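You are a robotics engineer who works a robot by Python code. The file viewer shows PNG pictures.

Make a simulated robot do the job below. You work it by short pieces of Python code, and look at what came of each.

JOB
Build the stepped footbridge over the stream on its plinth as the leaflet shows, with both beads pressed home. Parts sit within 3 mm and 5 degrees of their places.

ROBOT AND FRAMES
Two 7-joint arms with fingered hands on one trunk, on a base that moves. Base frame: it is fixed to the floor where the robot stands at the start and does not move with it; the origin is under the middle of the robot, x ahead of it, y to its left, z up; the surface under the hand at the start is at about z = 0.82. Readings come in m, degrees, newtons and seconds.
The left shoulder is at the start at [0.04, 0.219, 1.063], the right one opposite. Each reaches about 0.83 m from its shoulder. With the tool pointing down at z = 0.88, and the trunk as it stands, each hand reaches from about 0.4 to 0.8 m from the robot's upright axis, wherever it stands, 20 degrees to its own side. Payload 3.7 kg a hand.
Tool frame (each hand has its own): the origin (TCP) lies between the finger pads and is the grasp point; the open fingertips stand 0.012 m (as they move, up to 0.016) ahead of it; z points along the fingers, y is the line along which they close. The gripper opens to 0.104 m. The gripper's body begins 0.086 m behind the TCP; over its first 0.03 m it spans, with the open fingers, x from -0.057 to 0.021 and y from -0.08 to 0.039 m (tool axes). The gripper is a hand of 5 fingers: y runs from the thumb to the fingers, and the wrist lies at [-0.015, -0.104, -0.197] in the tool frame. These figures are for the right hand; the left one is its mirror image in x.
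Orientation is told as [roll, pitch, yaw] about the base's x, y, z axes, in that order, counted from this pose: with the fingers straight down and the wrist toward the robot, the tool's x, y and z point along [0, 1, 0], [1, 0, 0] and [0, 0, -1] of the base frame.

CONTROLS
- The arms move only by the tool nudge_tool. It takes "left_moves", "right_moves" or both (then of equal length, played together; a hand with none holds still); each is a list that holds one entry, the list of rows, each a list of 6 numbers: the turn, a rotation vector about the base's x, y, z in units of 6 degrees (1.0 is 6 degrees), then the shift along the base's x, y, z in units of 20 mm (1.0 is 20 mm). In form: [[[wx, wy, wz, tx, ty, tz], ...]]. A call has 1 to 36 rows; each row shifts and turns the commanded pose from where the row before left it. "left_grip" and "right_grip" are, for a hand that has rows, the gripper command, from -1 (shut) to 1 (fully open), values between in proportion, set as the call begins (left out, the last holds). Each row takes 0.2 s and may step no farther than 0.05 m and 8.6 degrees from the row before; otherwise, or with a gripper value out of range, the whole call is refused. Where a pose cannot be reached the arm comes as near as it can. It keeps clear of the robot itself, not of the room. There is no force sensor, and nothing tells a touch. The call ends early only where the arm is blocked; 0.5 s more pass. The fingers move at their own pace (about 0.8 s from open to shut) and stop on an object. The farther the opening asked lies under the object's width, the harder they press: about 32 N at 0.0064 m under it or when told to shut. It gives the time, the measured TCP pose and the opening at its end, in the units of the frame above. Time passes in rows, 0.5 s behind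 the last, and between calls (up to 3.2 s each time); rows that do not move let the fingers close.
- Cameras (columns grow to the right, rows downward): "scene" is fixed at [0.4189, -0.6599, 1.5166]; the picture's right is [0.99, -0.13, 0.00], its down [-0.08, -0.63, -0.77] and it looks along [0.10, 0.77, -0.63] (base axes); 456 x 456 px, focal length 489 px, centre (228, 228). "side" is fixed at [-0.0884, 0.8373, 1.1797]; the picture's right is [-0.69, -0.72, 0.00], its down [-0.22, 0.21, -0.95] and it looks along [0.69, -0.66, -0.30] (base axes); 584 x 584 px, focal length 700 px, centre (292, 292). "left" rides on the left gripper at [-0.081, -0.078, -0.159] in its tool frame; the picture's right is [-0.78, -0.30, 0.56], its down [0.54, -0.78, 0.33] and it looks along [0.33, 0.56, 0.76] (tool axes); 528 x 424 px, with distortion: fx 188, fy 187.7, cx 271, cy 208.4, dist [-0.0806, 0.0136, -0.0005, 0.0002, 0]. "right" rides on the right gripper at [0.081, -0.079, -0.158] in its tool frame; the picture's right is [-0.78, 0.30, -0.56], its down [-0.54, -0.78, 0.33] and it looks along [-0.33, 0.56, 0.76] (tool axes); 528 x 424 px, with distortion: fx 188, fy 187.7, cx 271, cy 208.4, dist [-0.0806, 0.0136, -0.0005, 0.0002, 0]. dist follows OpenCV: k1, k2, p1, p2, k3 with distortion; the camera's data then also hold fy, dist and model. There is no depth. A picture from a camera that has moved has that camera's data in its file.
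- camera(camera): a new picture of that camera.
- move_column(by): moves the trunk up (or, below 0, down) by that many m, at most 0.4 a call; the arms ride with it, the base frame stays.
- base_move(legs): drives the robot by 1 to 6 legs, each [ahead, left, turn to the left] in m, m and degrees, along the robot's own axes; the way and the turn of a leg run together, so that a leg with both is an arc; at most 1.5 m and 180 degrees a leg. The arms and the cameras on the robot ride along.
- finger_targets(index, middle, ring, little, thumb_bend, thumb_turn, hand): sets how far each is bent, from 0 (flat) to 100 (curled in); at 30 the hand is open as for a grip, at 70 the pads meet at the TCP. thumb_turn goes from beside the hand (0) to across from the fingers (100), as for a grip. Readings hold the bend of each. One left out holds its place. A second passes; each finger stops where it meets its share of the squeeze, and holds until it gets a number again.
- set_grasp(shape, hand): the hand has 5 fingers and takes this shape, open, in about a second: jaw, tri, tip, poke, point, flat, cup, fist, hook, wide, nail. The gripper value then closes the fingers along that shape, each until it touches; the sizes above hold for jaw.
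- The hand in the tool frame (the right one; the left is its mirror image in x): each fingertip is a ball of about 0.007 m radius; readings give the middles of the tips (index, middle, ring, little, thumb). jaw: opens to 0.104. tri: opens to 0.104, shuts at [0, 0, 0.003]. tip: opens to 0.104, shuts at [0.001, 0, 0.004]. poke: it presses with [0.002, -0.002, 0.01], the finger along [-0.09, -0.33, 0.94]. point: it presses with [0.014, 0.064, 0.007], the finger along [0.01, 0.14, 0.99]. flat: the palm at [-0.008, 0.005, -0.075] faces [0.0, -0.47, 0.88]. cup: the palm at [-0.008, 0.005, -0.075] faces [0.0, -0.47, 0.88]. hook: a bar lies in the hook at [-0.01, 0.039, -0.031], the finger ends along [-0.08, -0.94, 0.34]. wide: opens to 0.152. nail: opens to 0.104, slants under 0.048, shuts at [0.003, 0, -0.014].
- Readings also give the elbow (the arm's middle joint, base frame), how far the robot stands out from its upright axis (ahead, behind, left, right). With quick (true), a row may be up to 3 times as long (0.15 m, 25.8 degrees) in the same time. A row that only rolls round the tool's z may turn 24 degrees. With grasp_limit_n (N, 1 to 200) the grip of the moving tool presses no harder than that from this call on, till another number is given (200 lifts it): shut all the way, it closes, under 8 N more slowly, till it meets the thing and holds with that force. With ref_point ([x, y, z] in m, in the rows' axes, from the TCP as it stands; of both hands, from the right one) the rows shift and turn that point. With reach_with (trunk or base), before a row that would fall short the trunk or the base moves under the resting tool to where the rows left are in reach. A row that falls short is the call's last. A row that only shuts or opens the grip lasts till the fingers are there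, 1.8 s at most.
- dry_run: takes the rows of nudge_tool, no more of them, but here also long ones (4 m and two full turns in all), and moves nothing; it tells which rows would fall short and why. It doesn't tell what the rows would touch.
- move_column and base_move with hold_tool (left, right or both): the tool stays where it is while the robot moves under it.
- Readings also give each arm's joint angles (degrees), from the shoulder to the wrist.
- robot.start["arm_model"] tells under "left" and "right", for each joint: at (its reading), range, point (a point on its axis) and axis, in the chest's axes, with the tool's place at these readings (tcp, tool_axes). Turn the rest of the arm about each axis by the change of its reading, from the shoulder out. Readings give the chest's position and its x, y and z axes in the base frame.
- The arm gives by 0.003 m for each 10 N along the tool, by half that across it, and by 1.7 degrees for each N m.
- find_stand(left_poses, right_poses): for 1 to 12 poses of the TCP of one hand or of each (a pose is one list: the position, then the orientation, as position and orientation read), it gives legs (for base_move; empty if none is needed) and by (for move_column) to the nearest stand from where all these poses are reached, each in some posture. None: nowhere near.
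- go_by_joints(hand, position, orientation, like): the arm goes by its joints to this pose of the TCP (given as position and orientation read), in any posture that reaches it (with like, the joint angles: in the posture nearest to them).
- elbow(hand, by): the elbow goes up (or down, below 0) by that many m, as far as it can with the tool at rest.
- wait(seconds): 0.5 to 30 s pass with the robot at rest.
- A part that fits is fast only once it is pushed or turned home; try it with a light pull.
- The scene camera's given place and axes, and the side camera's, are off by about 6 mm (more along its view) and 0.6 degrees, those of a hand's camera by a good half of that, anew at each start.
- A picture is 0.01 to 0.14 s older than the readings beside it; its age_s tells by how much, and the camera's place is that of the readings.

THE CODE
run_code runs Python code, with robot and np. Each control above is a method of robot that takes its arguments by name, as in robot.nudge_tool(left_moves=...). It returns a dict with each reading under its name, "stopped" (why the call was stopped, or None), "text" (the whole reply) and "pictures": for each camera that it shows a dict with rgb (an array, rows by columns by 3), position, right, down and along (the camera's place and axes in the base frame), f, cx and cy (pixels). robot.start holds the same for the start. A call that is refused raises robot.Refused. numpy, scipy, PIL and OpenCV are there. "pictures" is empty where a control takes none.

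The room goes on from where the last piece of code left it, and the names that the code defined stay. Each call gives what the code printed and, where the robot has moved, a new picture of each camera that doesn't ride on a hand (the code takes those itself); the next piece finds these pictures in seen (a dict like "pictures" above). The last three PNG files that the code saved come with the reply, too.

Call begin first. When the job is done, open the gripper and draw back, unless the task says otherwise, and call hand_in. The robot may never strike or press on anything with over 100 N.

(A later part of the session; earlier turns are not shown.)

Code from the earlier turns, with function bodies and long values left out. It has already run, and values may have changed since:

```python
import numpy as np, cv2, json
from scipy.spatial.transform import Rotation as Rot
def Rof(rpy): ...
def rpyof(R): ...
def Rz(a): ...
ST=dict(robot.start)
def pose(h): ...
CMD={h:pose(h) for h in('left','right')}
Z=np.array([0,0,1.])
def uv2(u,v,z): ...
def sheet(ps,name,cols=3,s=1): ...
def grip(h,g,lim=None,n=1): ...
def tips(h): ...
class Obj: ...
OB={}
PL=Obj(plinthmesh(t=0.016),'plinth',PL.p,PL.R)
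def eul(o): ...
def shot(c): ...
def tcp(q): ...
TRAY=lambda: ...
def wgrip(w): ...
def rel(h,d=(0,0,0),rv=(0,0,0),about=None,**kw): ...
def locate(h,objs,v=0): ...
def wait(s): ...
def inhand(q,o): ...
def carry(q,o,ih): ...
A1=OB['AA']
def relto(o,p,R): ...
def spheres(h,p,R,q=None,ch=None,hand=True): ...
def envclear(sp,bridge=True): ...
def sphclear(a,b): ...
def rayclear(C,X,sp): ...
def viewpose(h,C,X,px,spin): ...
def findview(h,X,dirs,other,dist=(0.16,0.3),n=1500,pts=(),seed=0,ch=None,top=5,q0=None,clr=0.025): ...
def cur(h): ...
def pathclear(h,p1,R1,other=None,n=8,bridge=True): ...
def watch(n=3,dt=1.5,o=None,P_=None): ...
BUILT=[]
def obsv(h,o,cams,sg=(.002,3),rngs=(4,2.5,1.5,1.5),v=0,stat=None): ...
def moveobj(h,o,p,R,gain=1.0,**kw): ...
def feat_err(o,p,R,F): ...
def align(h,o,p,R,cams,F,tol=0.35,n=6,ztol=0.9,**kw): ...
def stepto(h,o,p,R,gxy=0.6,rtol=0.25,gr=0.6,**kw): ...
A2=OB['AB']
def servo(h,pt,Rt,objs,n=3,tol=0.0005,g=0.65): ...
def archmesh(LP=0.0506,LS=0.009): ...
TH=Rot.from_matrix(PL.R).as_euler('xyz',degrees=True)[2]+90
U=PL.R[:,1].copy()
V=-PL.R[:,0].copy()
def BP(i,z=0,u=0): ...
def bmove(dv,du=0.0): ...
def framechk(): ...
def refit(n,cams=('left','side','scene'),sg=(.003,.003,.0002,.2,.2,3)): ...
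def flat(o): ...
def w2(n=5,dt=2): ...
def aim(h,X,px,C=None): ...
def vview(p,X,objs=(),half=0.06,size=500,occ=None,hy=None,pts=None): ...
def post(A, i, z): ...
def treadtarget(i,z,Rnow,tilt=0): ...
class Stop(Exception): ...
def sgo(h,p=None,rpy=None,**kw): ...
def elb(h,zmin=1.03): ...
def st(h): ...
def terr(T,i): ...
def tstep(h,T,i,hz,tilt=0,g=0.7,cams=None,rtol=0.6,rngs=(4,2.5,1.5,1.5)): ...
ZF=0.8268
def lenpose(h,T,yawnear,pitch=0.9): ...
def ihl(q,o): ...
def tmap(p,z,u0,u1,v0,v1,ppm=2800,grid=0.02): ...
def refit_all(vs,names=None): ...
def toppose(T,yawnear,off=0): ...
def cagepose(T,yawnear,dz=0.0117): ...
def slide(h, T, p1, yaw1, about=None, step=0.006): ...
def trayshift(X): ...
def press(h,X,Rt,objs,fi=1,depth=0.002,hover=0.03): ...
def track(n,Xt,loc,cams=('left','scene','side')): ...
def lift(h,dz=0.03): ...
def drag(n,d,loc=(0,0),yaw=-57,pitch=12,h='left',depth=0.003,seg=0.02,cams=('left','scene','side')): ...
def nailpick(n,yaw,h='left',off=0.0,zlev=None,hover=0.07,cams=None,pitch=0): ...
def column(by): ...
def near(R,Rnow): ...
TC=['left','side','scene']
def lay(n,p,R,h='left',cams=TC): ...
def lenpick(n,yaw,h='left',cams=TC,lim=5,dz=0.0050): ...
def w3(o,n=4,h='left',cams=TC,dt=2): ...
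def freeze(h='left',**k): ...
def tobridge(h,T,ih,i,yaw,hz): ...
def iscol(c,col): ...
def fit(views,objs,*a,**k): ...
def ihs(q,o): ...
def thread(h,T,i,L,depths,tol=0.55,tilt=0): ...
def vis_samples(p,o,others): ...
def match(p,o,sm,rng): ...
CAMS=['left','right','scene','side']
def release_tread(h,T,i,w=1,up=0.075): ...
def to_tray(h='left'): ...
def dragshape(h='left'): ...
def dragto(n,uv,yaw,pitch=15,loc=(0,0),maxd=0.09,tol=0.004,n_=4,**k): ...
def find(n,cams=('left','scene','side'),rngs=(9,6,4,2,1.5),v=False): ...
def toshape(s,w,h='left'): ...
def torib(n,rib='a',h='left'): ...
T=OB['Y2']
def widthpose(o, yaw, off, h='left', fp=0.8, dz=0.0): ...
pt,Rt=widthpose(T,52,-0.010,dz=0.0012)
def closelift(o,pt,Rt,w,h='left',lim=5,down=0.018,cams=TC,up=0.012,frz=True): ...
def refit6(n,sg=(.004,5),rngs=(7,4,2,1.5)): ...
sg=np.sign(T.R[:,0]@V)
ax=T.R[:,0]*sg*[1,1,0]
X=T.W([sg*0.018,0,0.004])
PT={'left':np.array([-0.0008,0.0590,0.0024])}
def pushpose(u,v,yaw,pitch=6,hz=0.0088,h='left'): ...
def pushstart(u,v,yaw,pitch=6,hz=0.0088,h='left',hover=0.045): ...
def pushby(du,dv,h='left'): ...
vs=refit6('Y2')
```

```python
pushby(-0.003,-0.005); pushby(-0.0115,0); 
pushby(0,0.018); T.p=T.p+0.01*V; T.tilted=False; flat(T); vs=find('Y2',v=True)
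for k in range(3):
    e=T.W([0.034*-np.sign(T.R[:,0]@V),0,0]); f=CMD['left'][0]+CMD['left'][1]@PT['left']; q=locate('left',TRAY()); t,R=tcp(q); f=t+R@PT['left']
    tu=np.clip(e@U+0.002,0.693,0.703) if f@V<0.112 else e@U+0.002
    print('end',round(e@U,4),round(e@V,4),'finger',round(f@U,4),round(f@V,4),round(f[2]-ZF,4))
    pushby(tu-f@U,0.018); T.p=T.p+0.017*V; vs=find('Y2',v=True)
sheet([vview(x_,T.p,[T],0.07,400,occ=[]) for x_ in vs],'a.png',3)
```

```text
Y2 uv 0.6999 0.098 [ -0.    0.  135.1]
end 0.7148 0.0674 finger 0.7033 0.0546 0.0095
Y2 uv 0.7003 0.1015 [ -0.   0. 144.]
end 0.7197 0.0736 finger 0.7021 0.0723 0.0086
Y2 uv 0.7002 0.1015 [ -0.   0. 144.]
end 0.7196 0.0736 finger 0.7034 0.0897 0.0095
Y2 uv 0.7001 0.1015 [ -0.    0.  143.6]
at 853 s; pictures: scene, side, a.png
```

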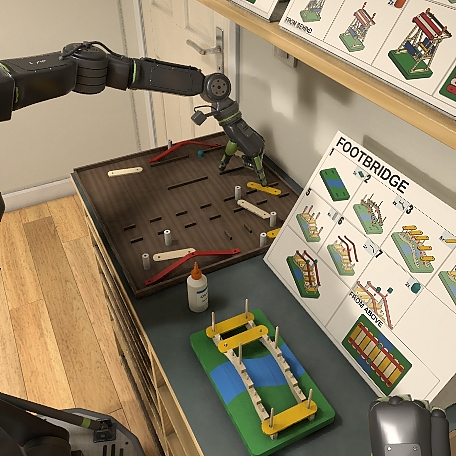

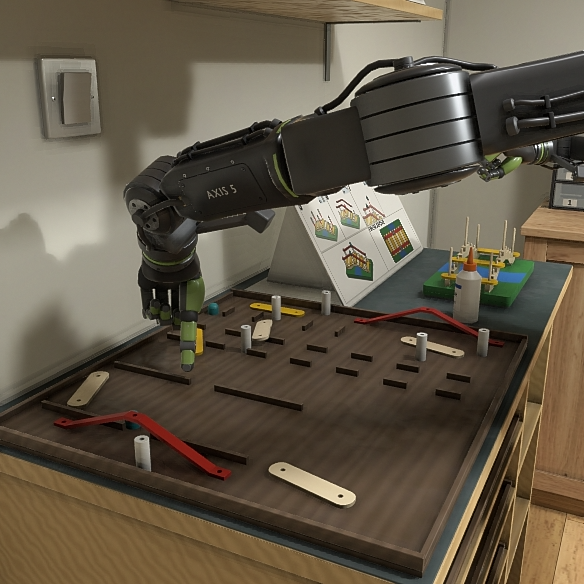

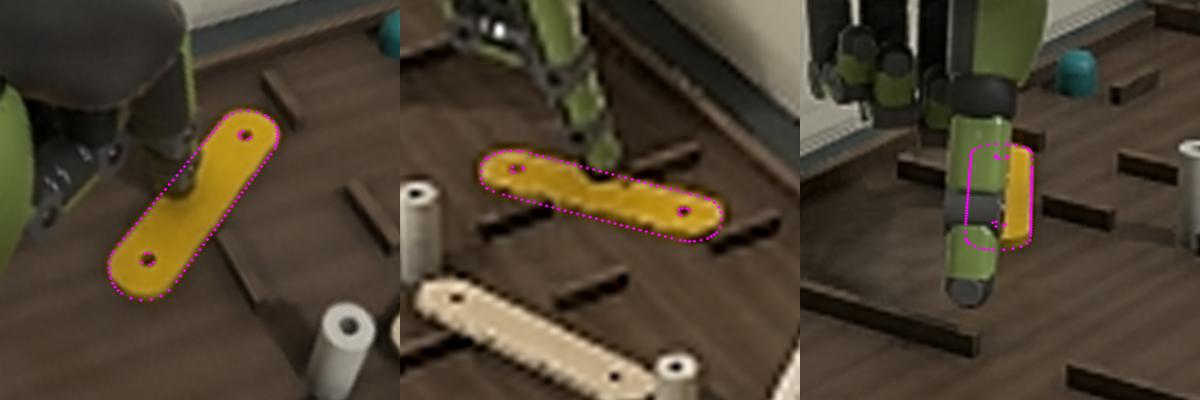

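```python
lift('left',0.02)
def endc(T,d): return T.W([0.034*np.sign(T.R[:,0]@d),0,0])
def fing(h='left'):
    t,R=tcp(locate(h,TRAY())); return t+R@PT[h]
pushstart(0.7405,0.0715,-36,hz=0.0082,hover=0.022)
for k in range(2):
    pushby(-0.0135,0.001); T.R=Rz(-12)@T.R; T.p=T.p-0.002*U; vs=find('Y2',v=True); f=fing(); print('finger',round(f@U,4),round(f@V,4),round(f[2]-ZF,4),'end',endc(T,-V)@U,endc(T,-V)@V)
lift('left',0.02)
sheet([vview(x_,T.p,[T],0.07,400,occ=[]) for x_ in vs],'a.png',3)
```

```text
servo 2 err mm [ 0.99 -0.56 -0.44] deg [-0.03  0.19  0.04] sd [0.1  0.13 0.09]
  servo 1 err mm [ 0.83 -0.4  -0.7 ] deg [0.   0.2  0.01] sd [0.1  0.11 0.1 ]
Y2 uv 0.6949 0.1012 [ -0.    0.  137.1]
finger 0.7269 0.0725 0.0083 end 0.7108559819872055 0.07110222066857377
Y2 uv 0.6919 0.1017 [ -0.    0.  119.7]
finger 0.7136 0.0733 0.0079 end 0.6981079768458073 0.06826217868437118
at 860 s; pictures: scene, side, a.png
```

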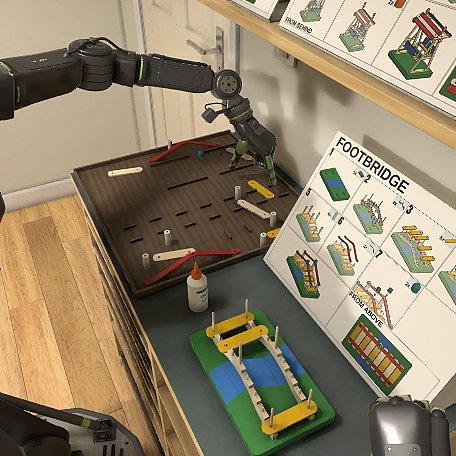

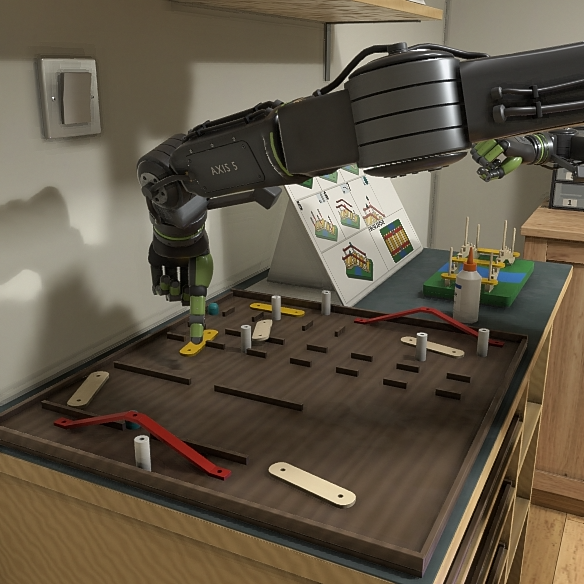

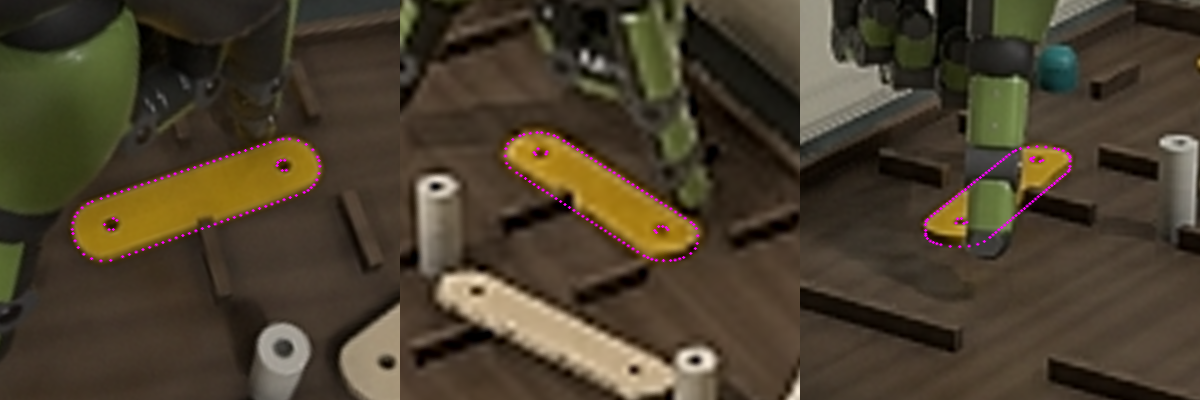

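```python
def pushend(n,side,goal,nmax=8,stepl=0.012,h='left',hz=0.0082):
    o=OB[n]
    for k in range(nmax):
        e=endc(o,side); d=uv2(goal[0],goal[1],ZF)-e; d[2]=0; L=np.linalg.norm(d); d/=L
        if L<0.003: break
        s=min(stepl,L); f=fing(h); tg=e-0.0158*d+s*d; m_=tg-f; m_[2]=np.clip(ZF+hz-f[2],-0.001,0.001)*0.5
        rel(h,m_,step=0.005,v=False); o.p=o.p+s*d; vs=find(n); e2=endc(o,side); print('  end',round(e2@U,4),round(e2@V,4),'yaw',eul(o)[2],'fz',round((f[2]-ZF)*1000,1))
        if np.linalg.norm(e2-e)<0.25*s and k>0: print('stuck'); break
    return vs
pushstart(0.7015,0.0485,-36,hz=0.0082,hover=0.022)
vs=pushend('Y2',-V,(0.690,0.127))
lift('left',0.03); vs=find('Y2',v=True)
sheet([vview(x_,T.p,[T],0.07,400,occ=[]) for x_ in vs],'a.png',3)
```

```text
servo 1 err mm [ 0.34 -0.61 -0.46] deg [0.03 0.28 0.05] sd [0.11 0.13 0.13]
  servo 1 err mm [ 0.29  0.29 -0.39] deg [ 0.    0.3  -0.03] sd [0.11 0.11 0.14]
  end 0.6941 0.0826 yaw 116.8 fz 8.9
  end 0.6915 0.0974 yaw 112.9 fz 7.7
  end 0.6905 0.1141 yaw 109.0 fz 9.2
  end 0.6883 0.1289 yaw 105.9 fz 9.2
Y2 uv 0.69 0.1639 [ -0.    0.  106.2]
at 869 s; pictures: scene, side, a.png
```

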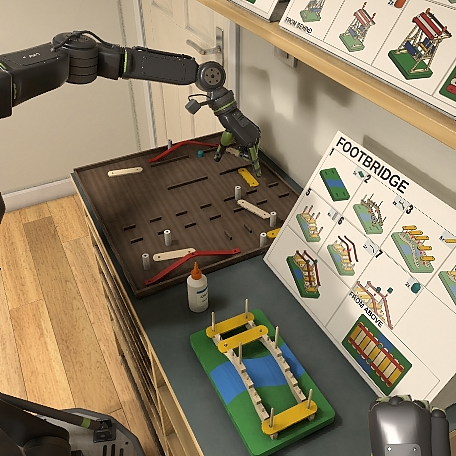

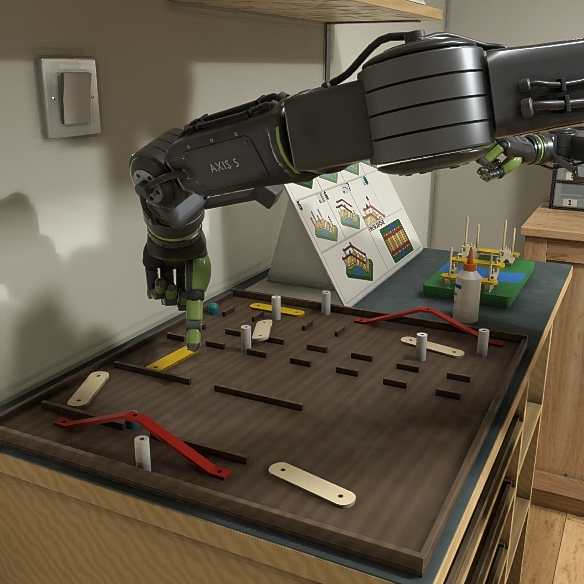

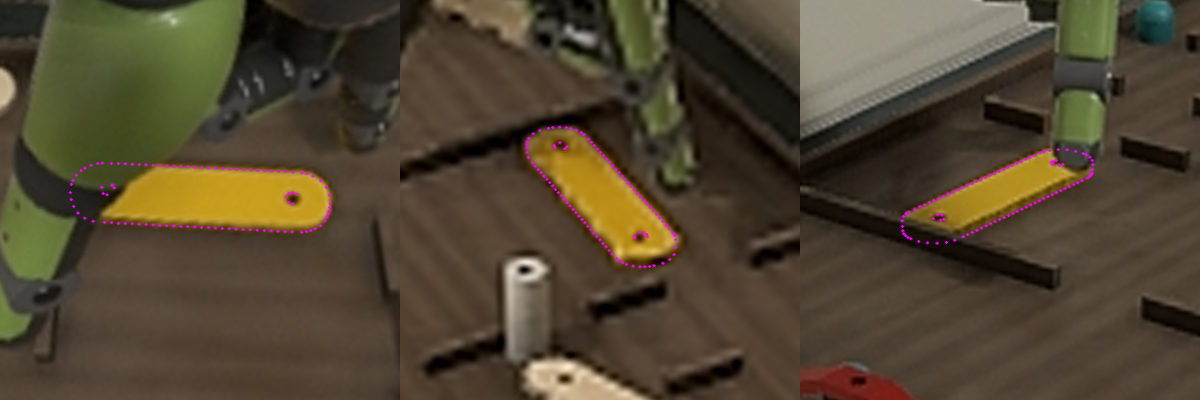

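```python
lift('left',0.04); sgo('left',uv2(0.66,0.165,0.91),(0,0,16)); toshape('nail',0.033); T.gone=False
vs=[shot(c) for c in TC]; refit_all(vs)
vs=nailpick('Y2',16,hover=0.05); ih=inhand(vs[0],T)
def home_left(z=0.99,yaw=0):
    p,R=CMD['left']; sgo('left',np.r_[p[:2],0.92],R,step=0.015); sgo('left',uv2(0.50,0.06,z),(0,0,yaw),astep=4)
home_left(yaw=-40)
vs=tobridge('left',T,ih,-2,TH-90,0.02)
sheet([vview(x_,T.p-0.01*Z,[T],size=400) for x_ in vs],'a.png',4)
```

```text
N1 uv 0.7236 0.2773 0.8268 [ -0.    0.  132.2] | N2 uv 0.6342 0.0337 0.8317 [ 10.3  -4.3 133.5] | N3 uv 0.4131 -0.026 0.8268 [   0.     0.  -172.8] | N4 uv 0.4172 0.3327 0.8268 [  -0.     0.  -172.7] | Y2 uv 0.6902 0.1644 0.8268 [ -0.   -0.  106.4] | Y3 uv 0.6626 -0.061 0.8268 [   0.     0.  -160.6] | 
  servo 1 err mm [ 0.88 -0.49 -0.7 ] deg [-0.31 -0.05 -0.07] sd [0.09 0.07 0.18]
  servo 1 err mm [ 0.36 -0.22 -0.1 ] deg [-0.28 -0.03 -0.02] sd [0.11 0.06 0.22]
  down [-0.2  0.9 -0.4]
  w 0.0156
   (array([-2.7, -1.6, -6.4]), array([ 0.4, -0.7, -0.6]))
  lifted w 0.015 0.0174 (array([-1.5, -1.3, -4.2]), array([ 1.6, 16.6, -2.2])) z 13.5
(np.float64(0.02488890621663356), 'bridge')
left [ 0.536 -0.249  0.994] elbow [0.3914, 0.1172, 1.1639] q [84.8, 3.1, -83.5, 60.9, 108.7, -58.8, -16.6] clear (np.float64(0.031), 'shelf')
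left [ 0.536 -0.248  0.902] elbow [0.3819, 0.1059, 1.1119] q [75.1, 1.5, -85.4, 56.0, 105.7, -53.5, -23.9] clear (np.float64(0.056), 'table')
 fit 0y:35/71(0.10) 0p:199/276(0.14) 0w:86/185(0.38) 0w:135/159(0.27) 0y:33/46(0.18) 0y:56/56(0.18) 0y:75/75(0.15) 1y:52/93(0.18) 1p:152/233(0.09) 1w:95/208(0.40) 1w:169/206(0.23) 1y:86/86(0.08) 1y:12/12(0.19) 1y:9/12(0.18) 2y:58/96(0.08) 2p:208/314(0.09) 2w:146/224(0.38) 2w:213/239(0.23) 2y:80/82(0.07) 2y:73/74(0.07) 2y:72/78(0.07) 3y:43/73(0.28) 3p:161/321(0.17) 3w:98/185(1.19) 3w:116/167(0.41) 3y:32/47(0.17) 3y:45/87(0.29) 3y:57/71(0.24)
[[1.7, -1.1, 31.6], [1.4, -0.1, 39.0]] (array([-1.1, -1.4, -3.8]), array([20.4, 15.4, 85.4])) [0.12 0.14 0.12 0.48 0.22 0.28]
at 896 s; pictures: scene, side, a.png
```

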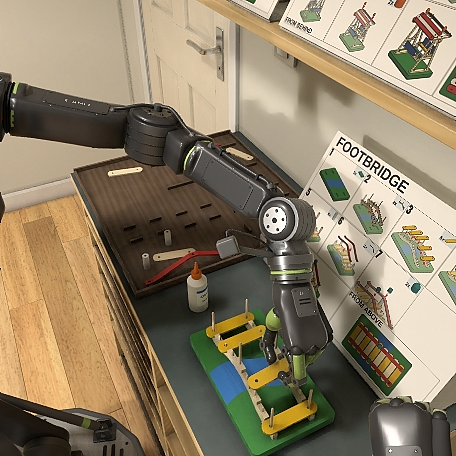

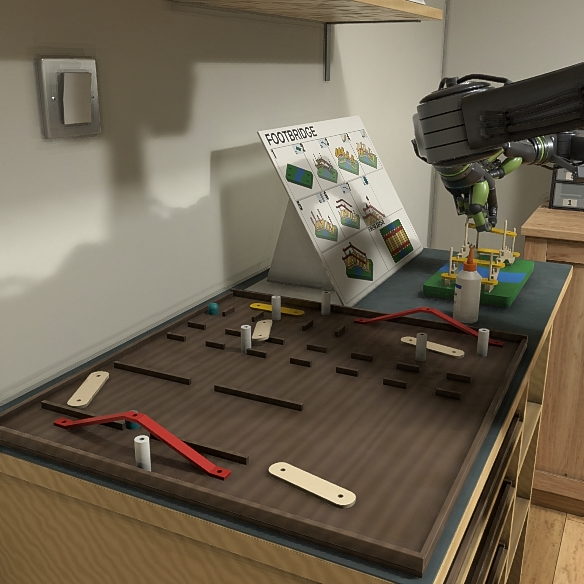

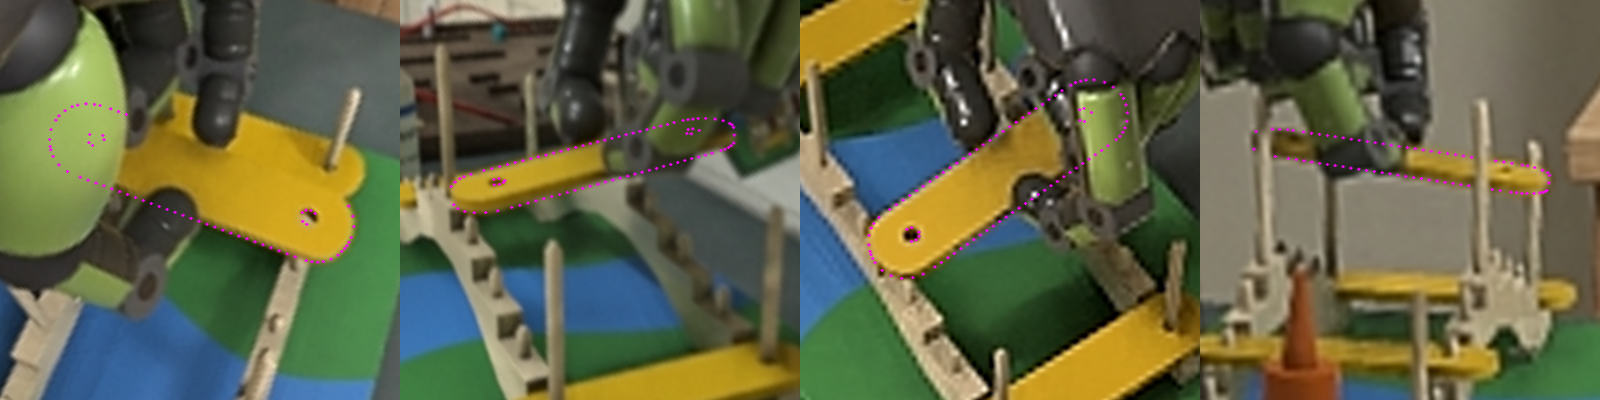

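```python
import inspect
T=OB['Y2']
vs=[shot(c) for c in CAMS]
a0=(A1.p.copy(),A2.p.copy())
fit(vs,[PL,A1,A2]+[b for b in BUILT if b not in (A1,A2)]+[T],{A1:[.0005]*3+[1,.2,.2],A2:[.0005]*3+[1,.2,.2],T:[.002]*3+[4]*3},v=1)
print((A1.p-a0[0])*1000,(A2.p-a0[1])*1000)
print(terr(T,-2).round(2),ihs(vs[0],T), ST['left_gripper_width'])
X=BP(-2,0.045,0)
sheet([vview(q,X,[T],half=0.08,size=700) for q in vs],'a.png',cols=2)
print(tips('left').round(4), CMD['left'][0], rpyof(CMD['left'][1]))
```

```text
fit 0p:203/278(0.13) 0w:86/184(0.09) 0w:136/162(0.11) 0y:35/48(0.09) 0y:55/55(0.19) 0y:76/76(0.09) 0y:34/71(0.10) 1p:159/226(0.13) 1w:95/208(0.17) 1w:164/205(0.14) 1y:87/87(0.09) 1y:12/12(0.22) 1y:10/14(0.17) 1y:53/93(0.20) 2p:207/314(0.09) 2w:144/224(0.27) 2w:212/236(0.15) 2y:81/83(0.09) 2y:71/72(0.06) 2y:71/77(0.07) 2y:58/96(0.08) 3p:160/326(0.17) 3w:88/183(0.65) 3w:114/169(0.29) 3y:32/46(0.16) 3y:47/88(0.28) 3y:57/72(0.25) 3y:43/76(0.27)
[-0.2784 -0.0922  0.1235] [ 0.3858  0.0518 -0.0453]
[[ 1.69 -0.82 31.5 ]
 [ 1.8  -0.01 38.92]] (array([-1.1, -1.4, -4.1]), array([ 3.2, 23.1, -3.2])) 0.0174
[[-0.0026  0.0149 -0.0119]
 [ 0.0094 -0.0068 -0.0578]
 [ 0.025  -0.0075 -0.0641]
 [ 0.0363 -0.0067 -0.0683]
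 [-0.0029 -0.0163 -0.0146]] [ 0.5357 -0.2489  0.8983] [-16.5556  -1.8514 -72.1655]
at 896 s; pictures: a.png
```

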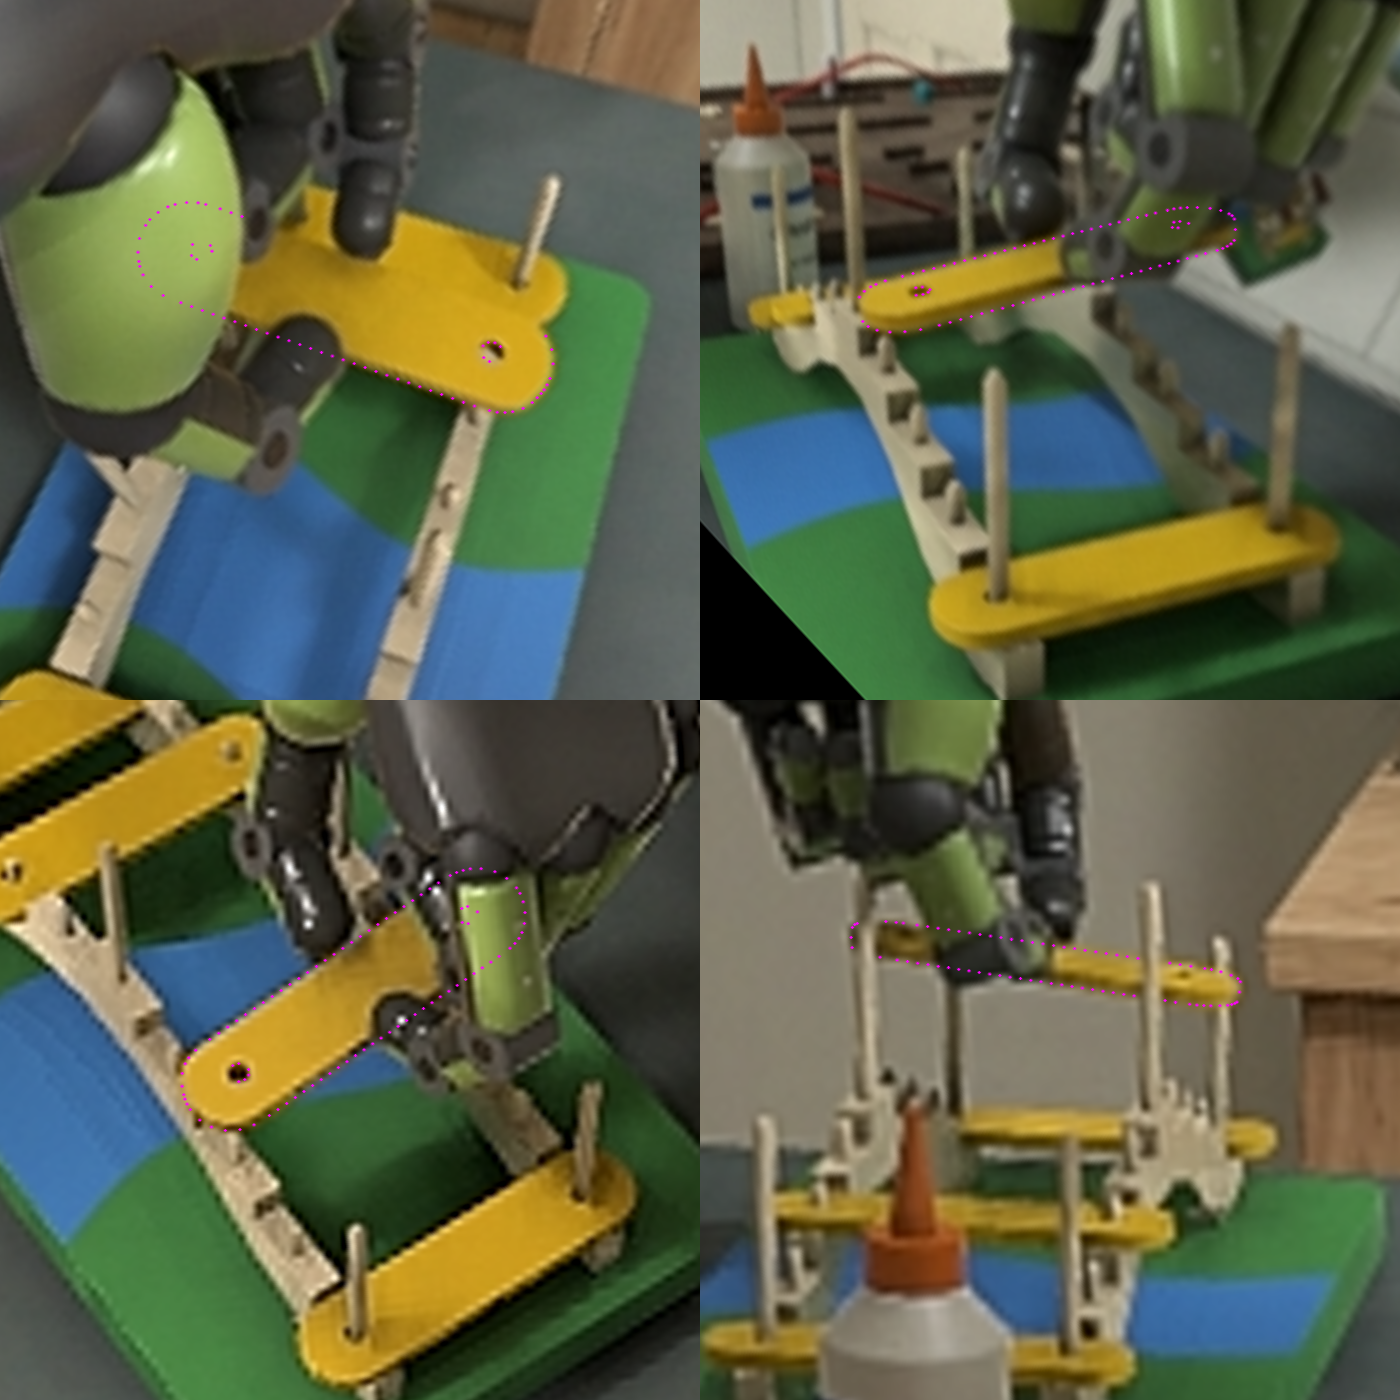

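```python
def tstep2(h,T,i,hz,g=0.7,cams=None,rtol=0.6,rngs=(4,2.5,1.5,1.5),ref='min'):
    e=terr(T,i); m=e[:,:2].mean(0)/1000; hnow=(e[:,2].min() if ref=='min' else e[:,2].mean())/1000
    d=-(m[0]*U+m[1]*V)*(g if np.abs(m).max()<0.002 else 0.95)+(hz-hnow)*Z
    yaw=-np.degrees((e[1,1]-e[0,1])/64.); rv=Z*(yaw*0.8 if abs(yaw)>rtol else 0)
    dR=Rot.from_rotvec(np.radians(rv)).as_matrix(); t=pose(h)[0]
    rel(h,d+(dR@(t-T.p)-(t-T.p)),rv,v=False,step=0.008); T.p=T.p+d; T.R=dR@T.R
    vs=obsv(h,T,cams or CAMS,sg=(.002,4),rngs=rngs); e=terr(T,i); print('h%.1f'%(hz*1000),e.round(2).tolist(),'tiltU %.1f'%np.degrees(np.arcsin(-T.R[:,2]@V)),*ihs(vs[0],T)); return vs,e
vs,e=tstep2('left',T,-2,0.020)
vs,e=tstep2('left',T,-2,0.013)
X=BP(-2,0.035,0)
sheet([vview(q,X,[T],half=0.08,size=700) for q in vs],'a.png',cols=2)
```

```text
h20.0 [[0.38, -0.71, 20.5], [0.44, -0.45, 28.13]] tiltU 0.7 [-1.1 -1.4 -4. ] [ 2.5 23.3 -3.1]
h13.0 [[-0.0, 0.13, 13.12], [0.04, 0.27, 20.67]] tiltU 1.2 [-1.3 -1.5 -4.1] [ 3.  23.2 -3. ]
at 897 s; pictures: scene, side, a.png
```

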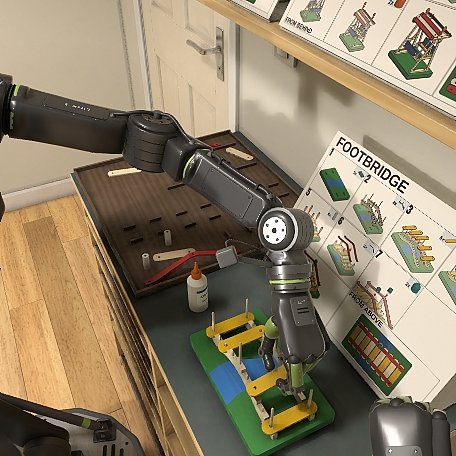

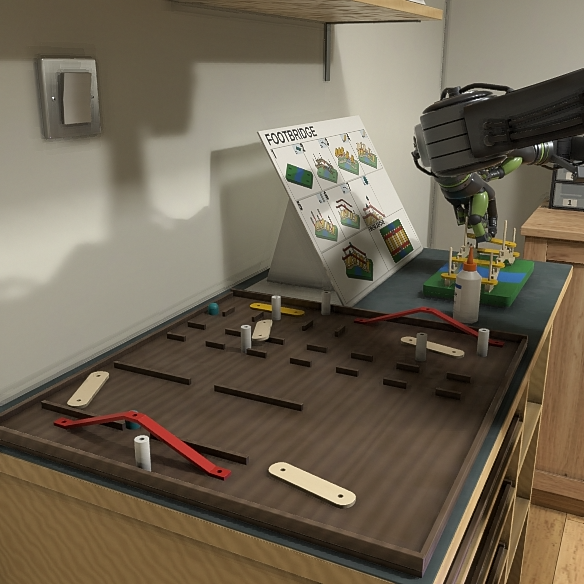

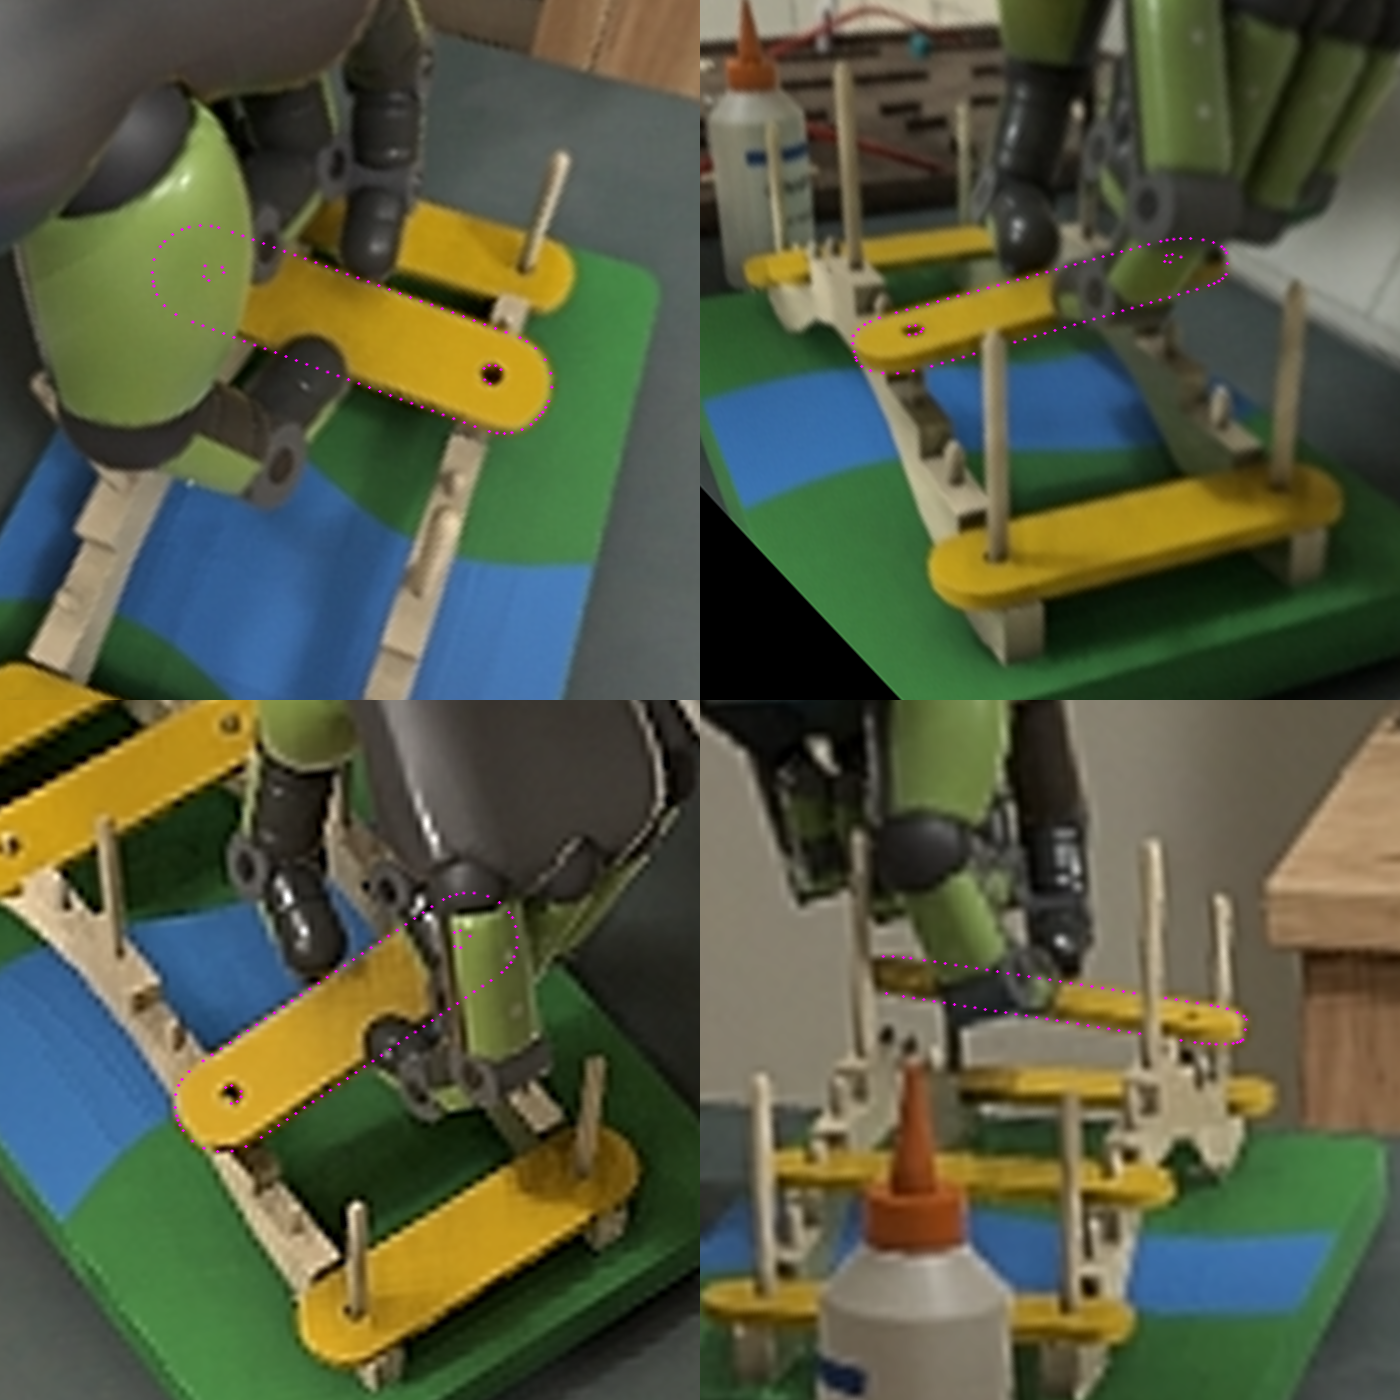

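```python
for hz in (0.010,0.0075,0.004,0.001):
    vs,e=tstep2('left',T,-2,hz)
    if e[0,2]>hz*1000+2.2: print('LAG'); break
sheet([vview(q,X,[T],half=0.08,size=700) for q in vs],'a.png',cols=2)
```

```text
h10.0 [[0.55, -0.89, 10.16], [0.58, -0.68, 17.71]] tiltU 1.0 [-1.3 -1.4 -4.1] [ 2.8 23.2 -3. ]
h7.5 [[-0.47, -0.32, 7.87], [-0.44, -0.14, 15.36]] tiltU 1.4 [-1.2 -1.3 -3.9] [ 3.2 23.1 -3.1]
h4.0 [[0.5, -0.25, 3.89], [0.5, 0.06, 11.51]] tiltU 1.1 [-1.1 -1.4 -4.2] [ 2.9 23.3 -3.1]
h1.0 [[-0.03, 0.49, 1.01], [0.06, 0.99, 7.53]] tiltU 1.2 [-1.2 -1.5 -4.3] [ 3.  22.3 -3.3]
at 900 s; pictures: scene, side, a.png
```

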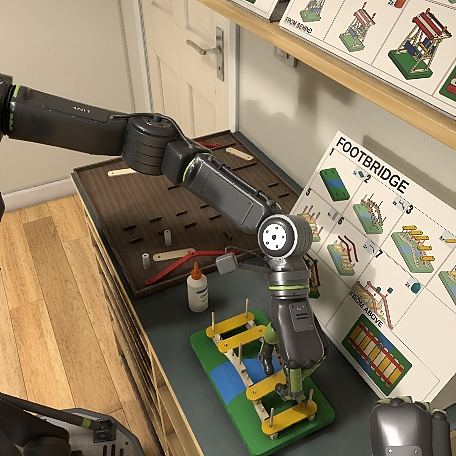

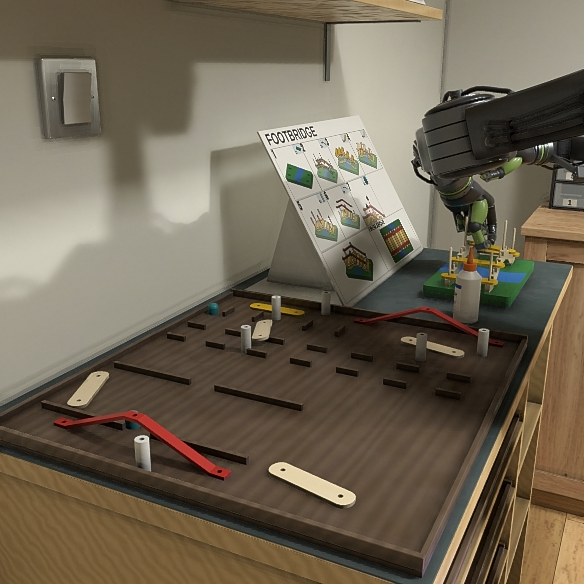

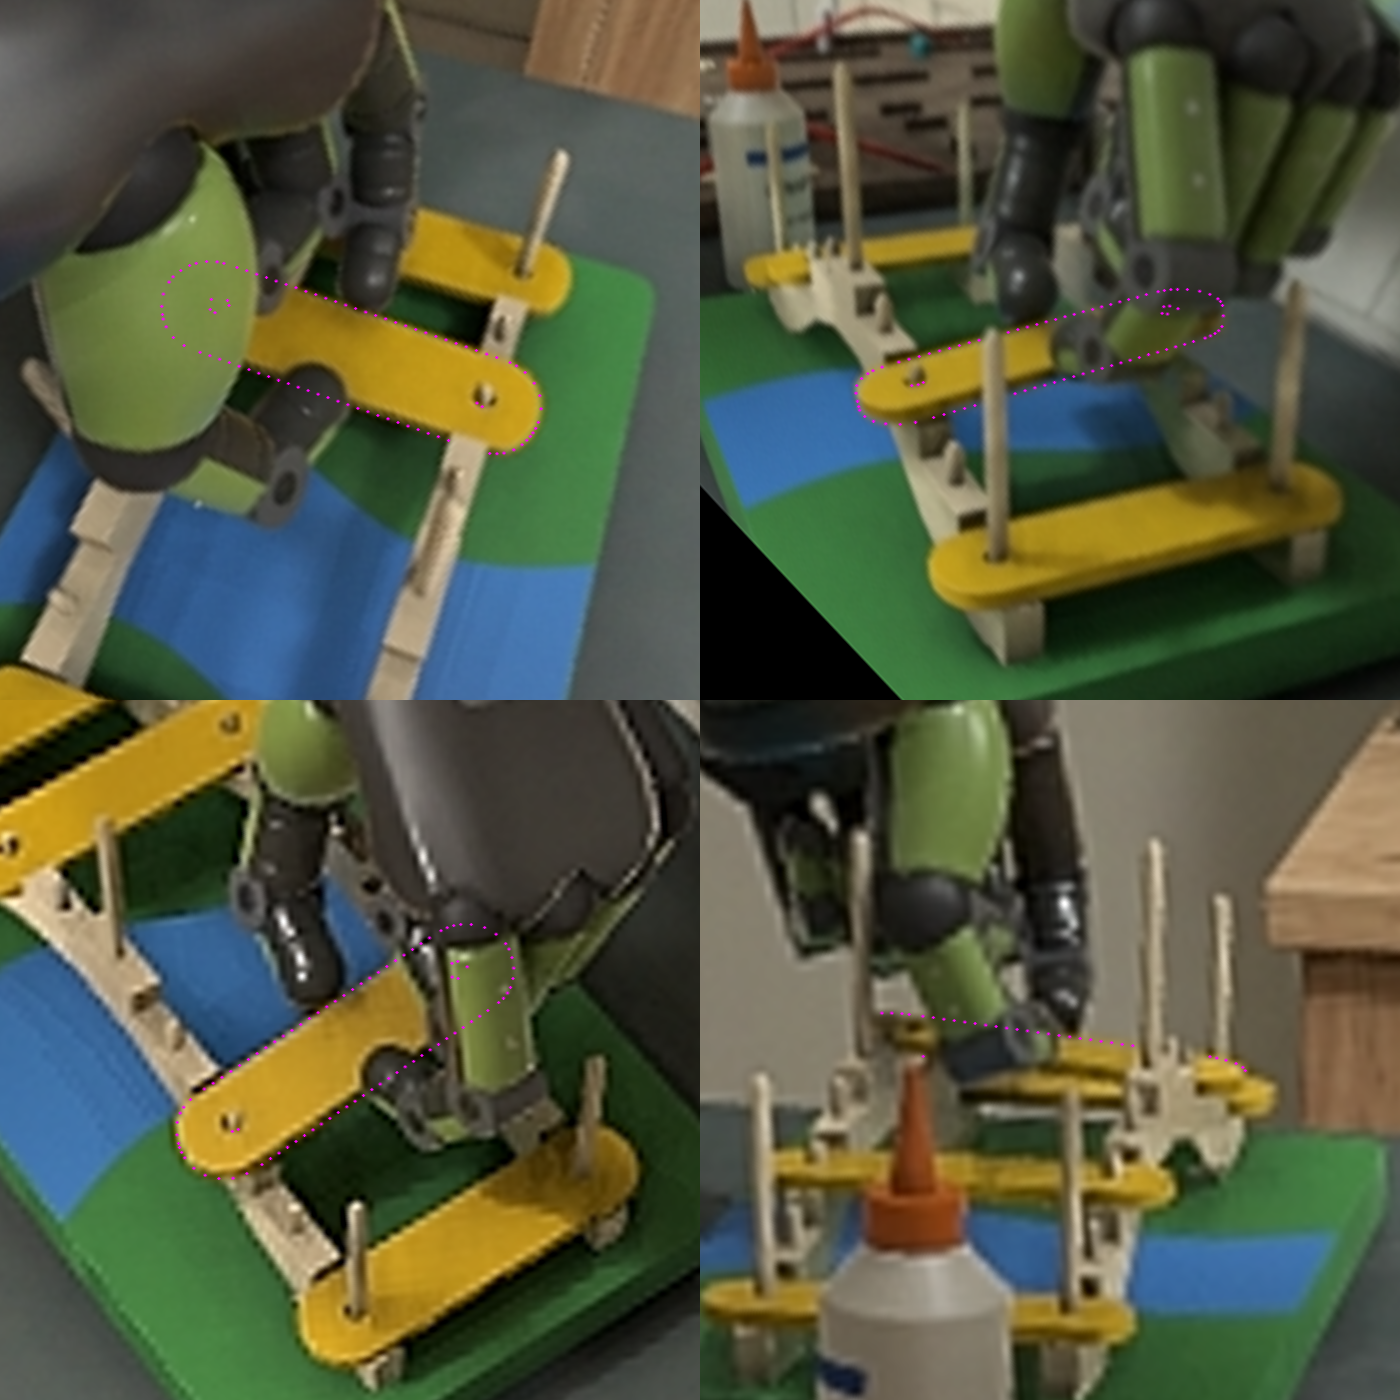

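```python
for hz in (0.003,0.0018):
    vs,e=tstep2('left',T,-2,hz,ref='mean',rtol=1.0)
sheet([vview(q,X,[T],half=0.08,size=700) for q in vs],'a.png',cols=2)
```

```text
h3.0 [[0.09, 0.5, 0.31], [0.23, 0.8, 6.29]] tiltU 1.0 [-1.3 -1.5 -4.4] [ 2.8 21.7 -3.1]
h1.8 [[-0.33, -0.64, 0.26], [-0.06, -0.2, 4.52]] tiltU 1.3 [-1.4 -1.5 -4.4] [ 3.  20.4 -3.3]
at 901 s; pictures: scene, side, a.png
```

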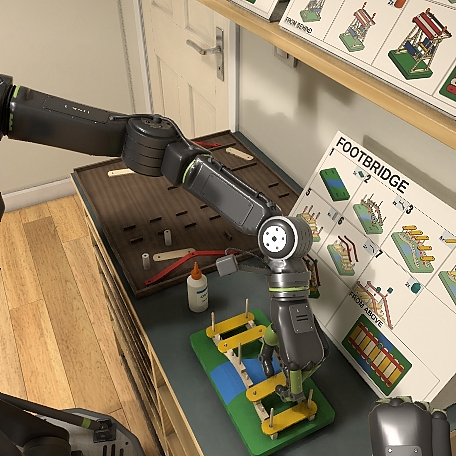

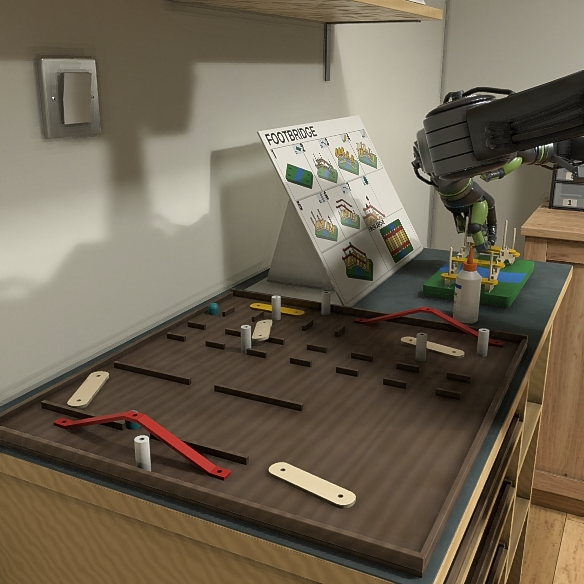

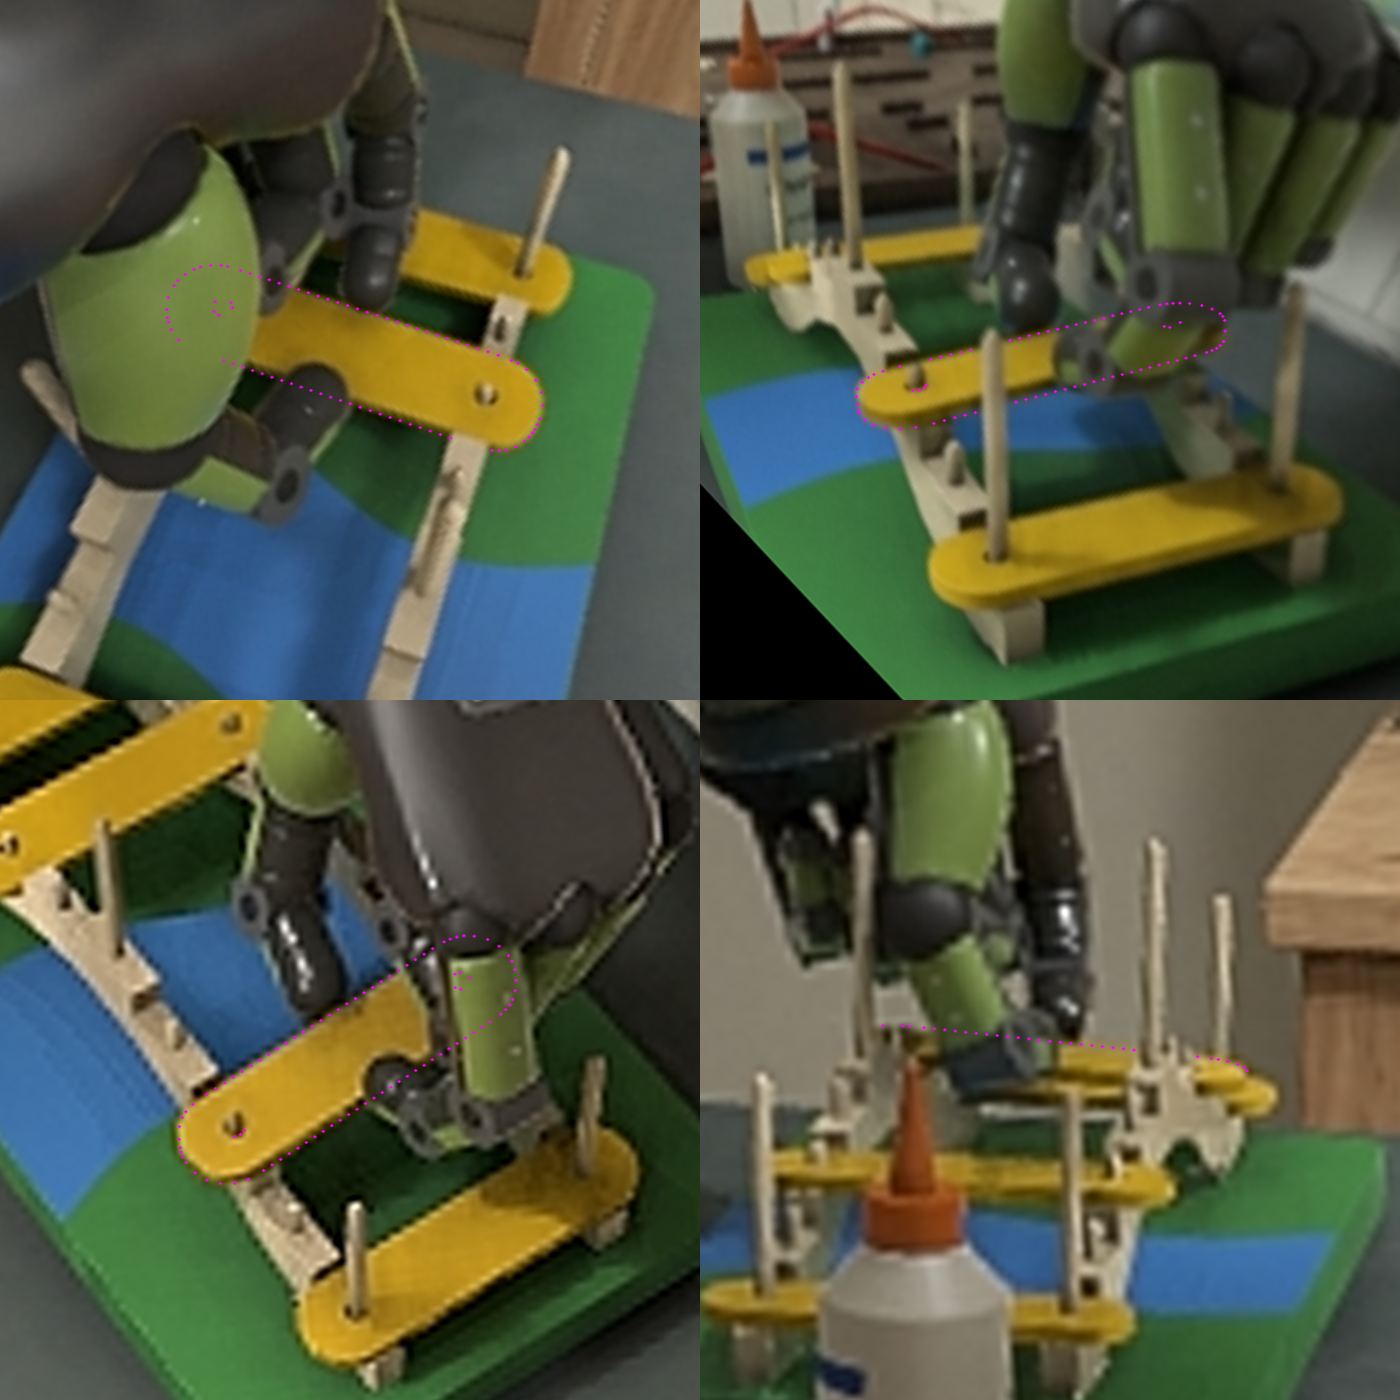

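```python
vs=release_tread('left',T,-2,w=wgrip(0.029))
sheet([vview(q,X,[T],half=0.08,size=650) for q in vs],'a.png',cols=3)
```

```text
seated [[-0.26, -0.24, -0.13], [0.12, -0.77, 0.12]] tilt 0.5
at 905 s; pictures: scene, side, a.png
```

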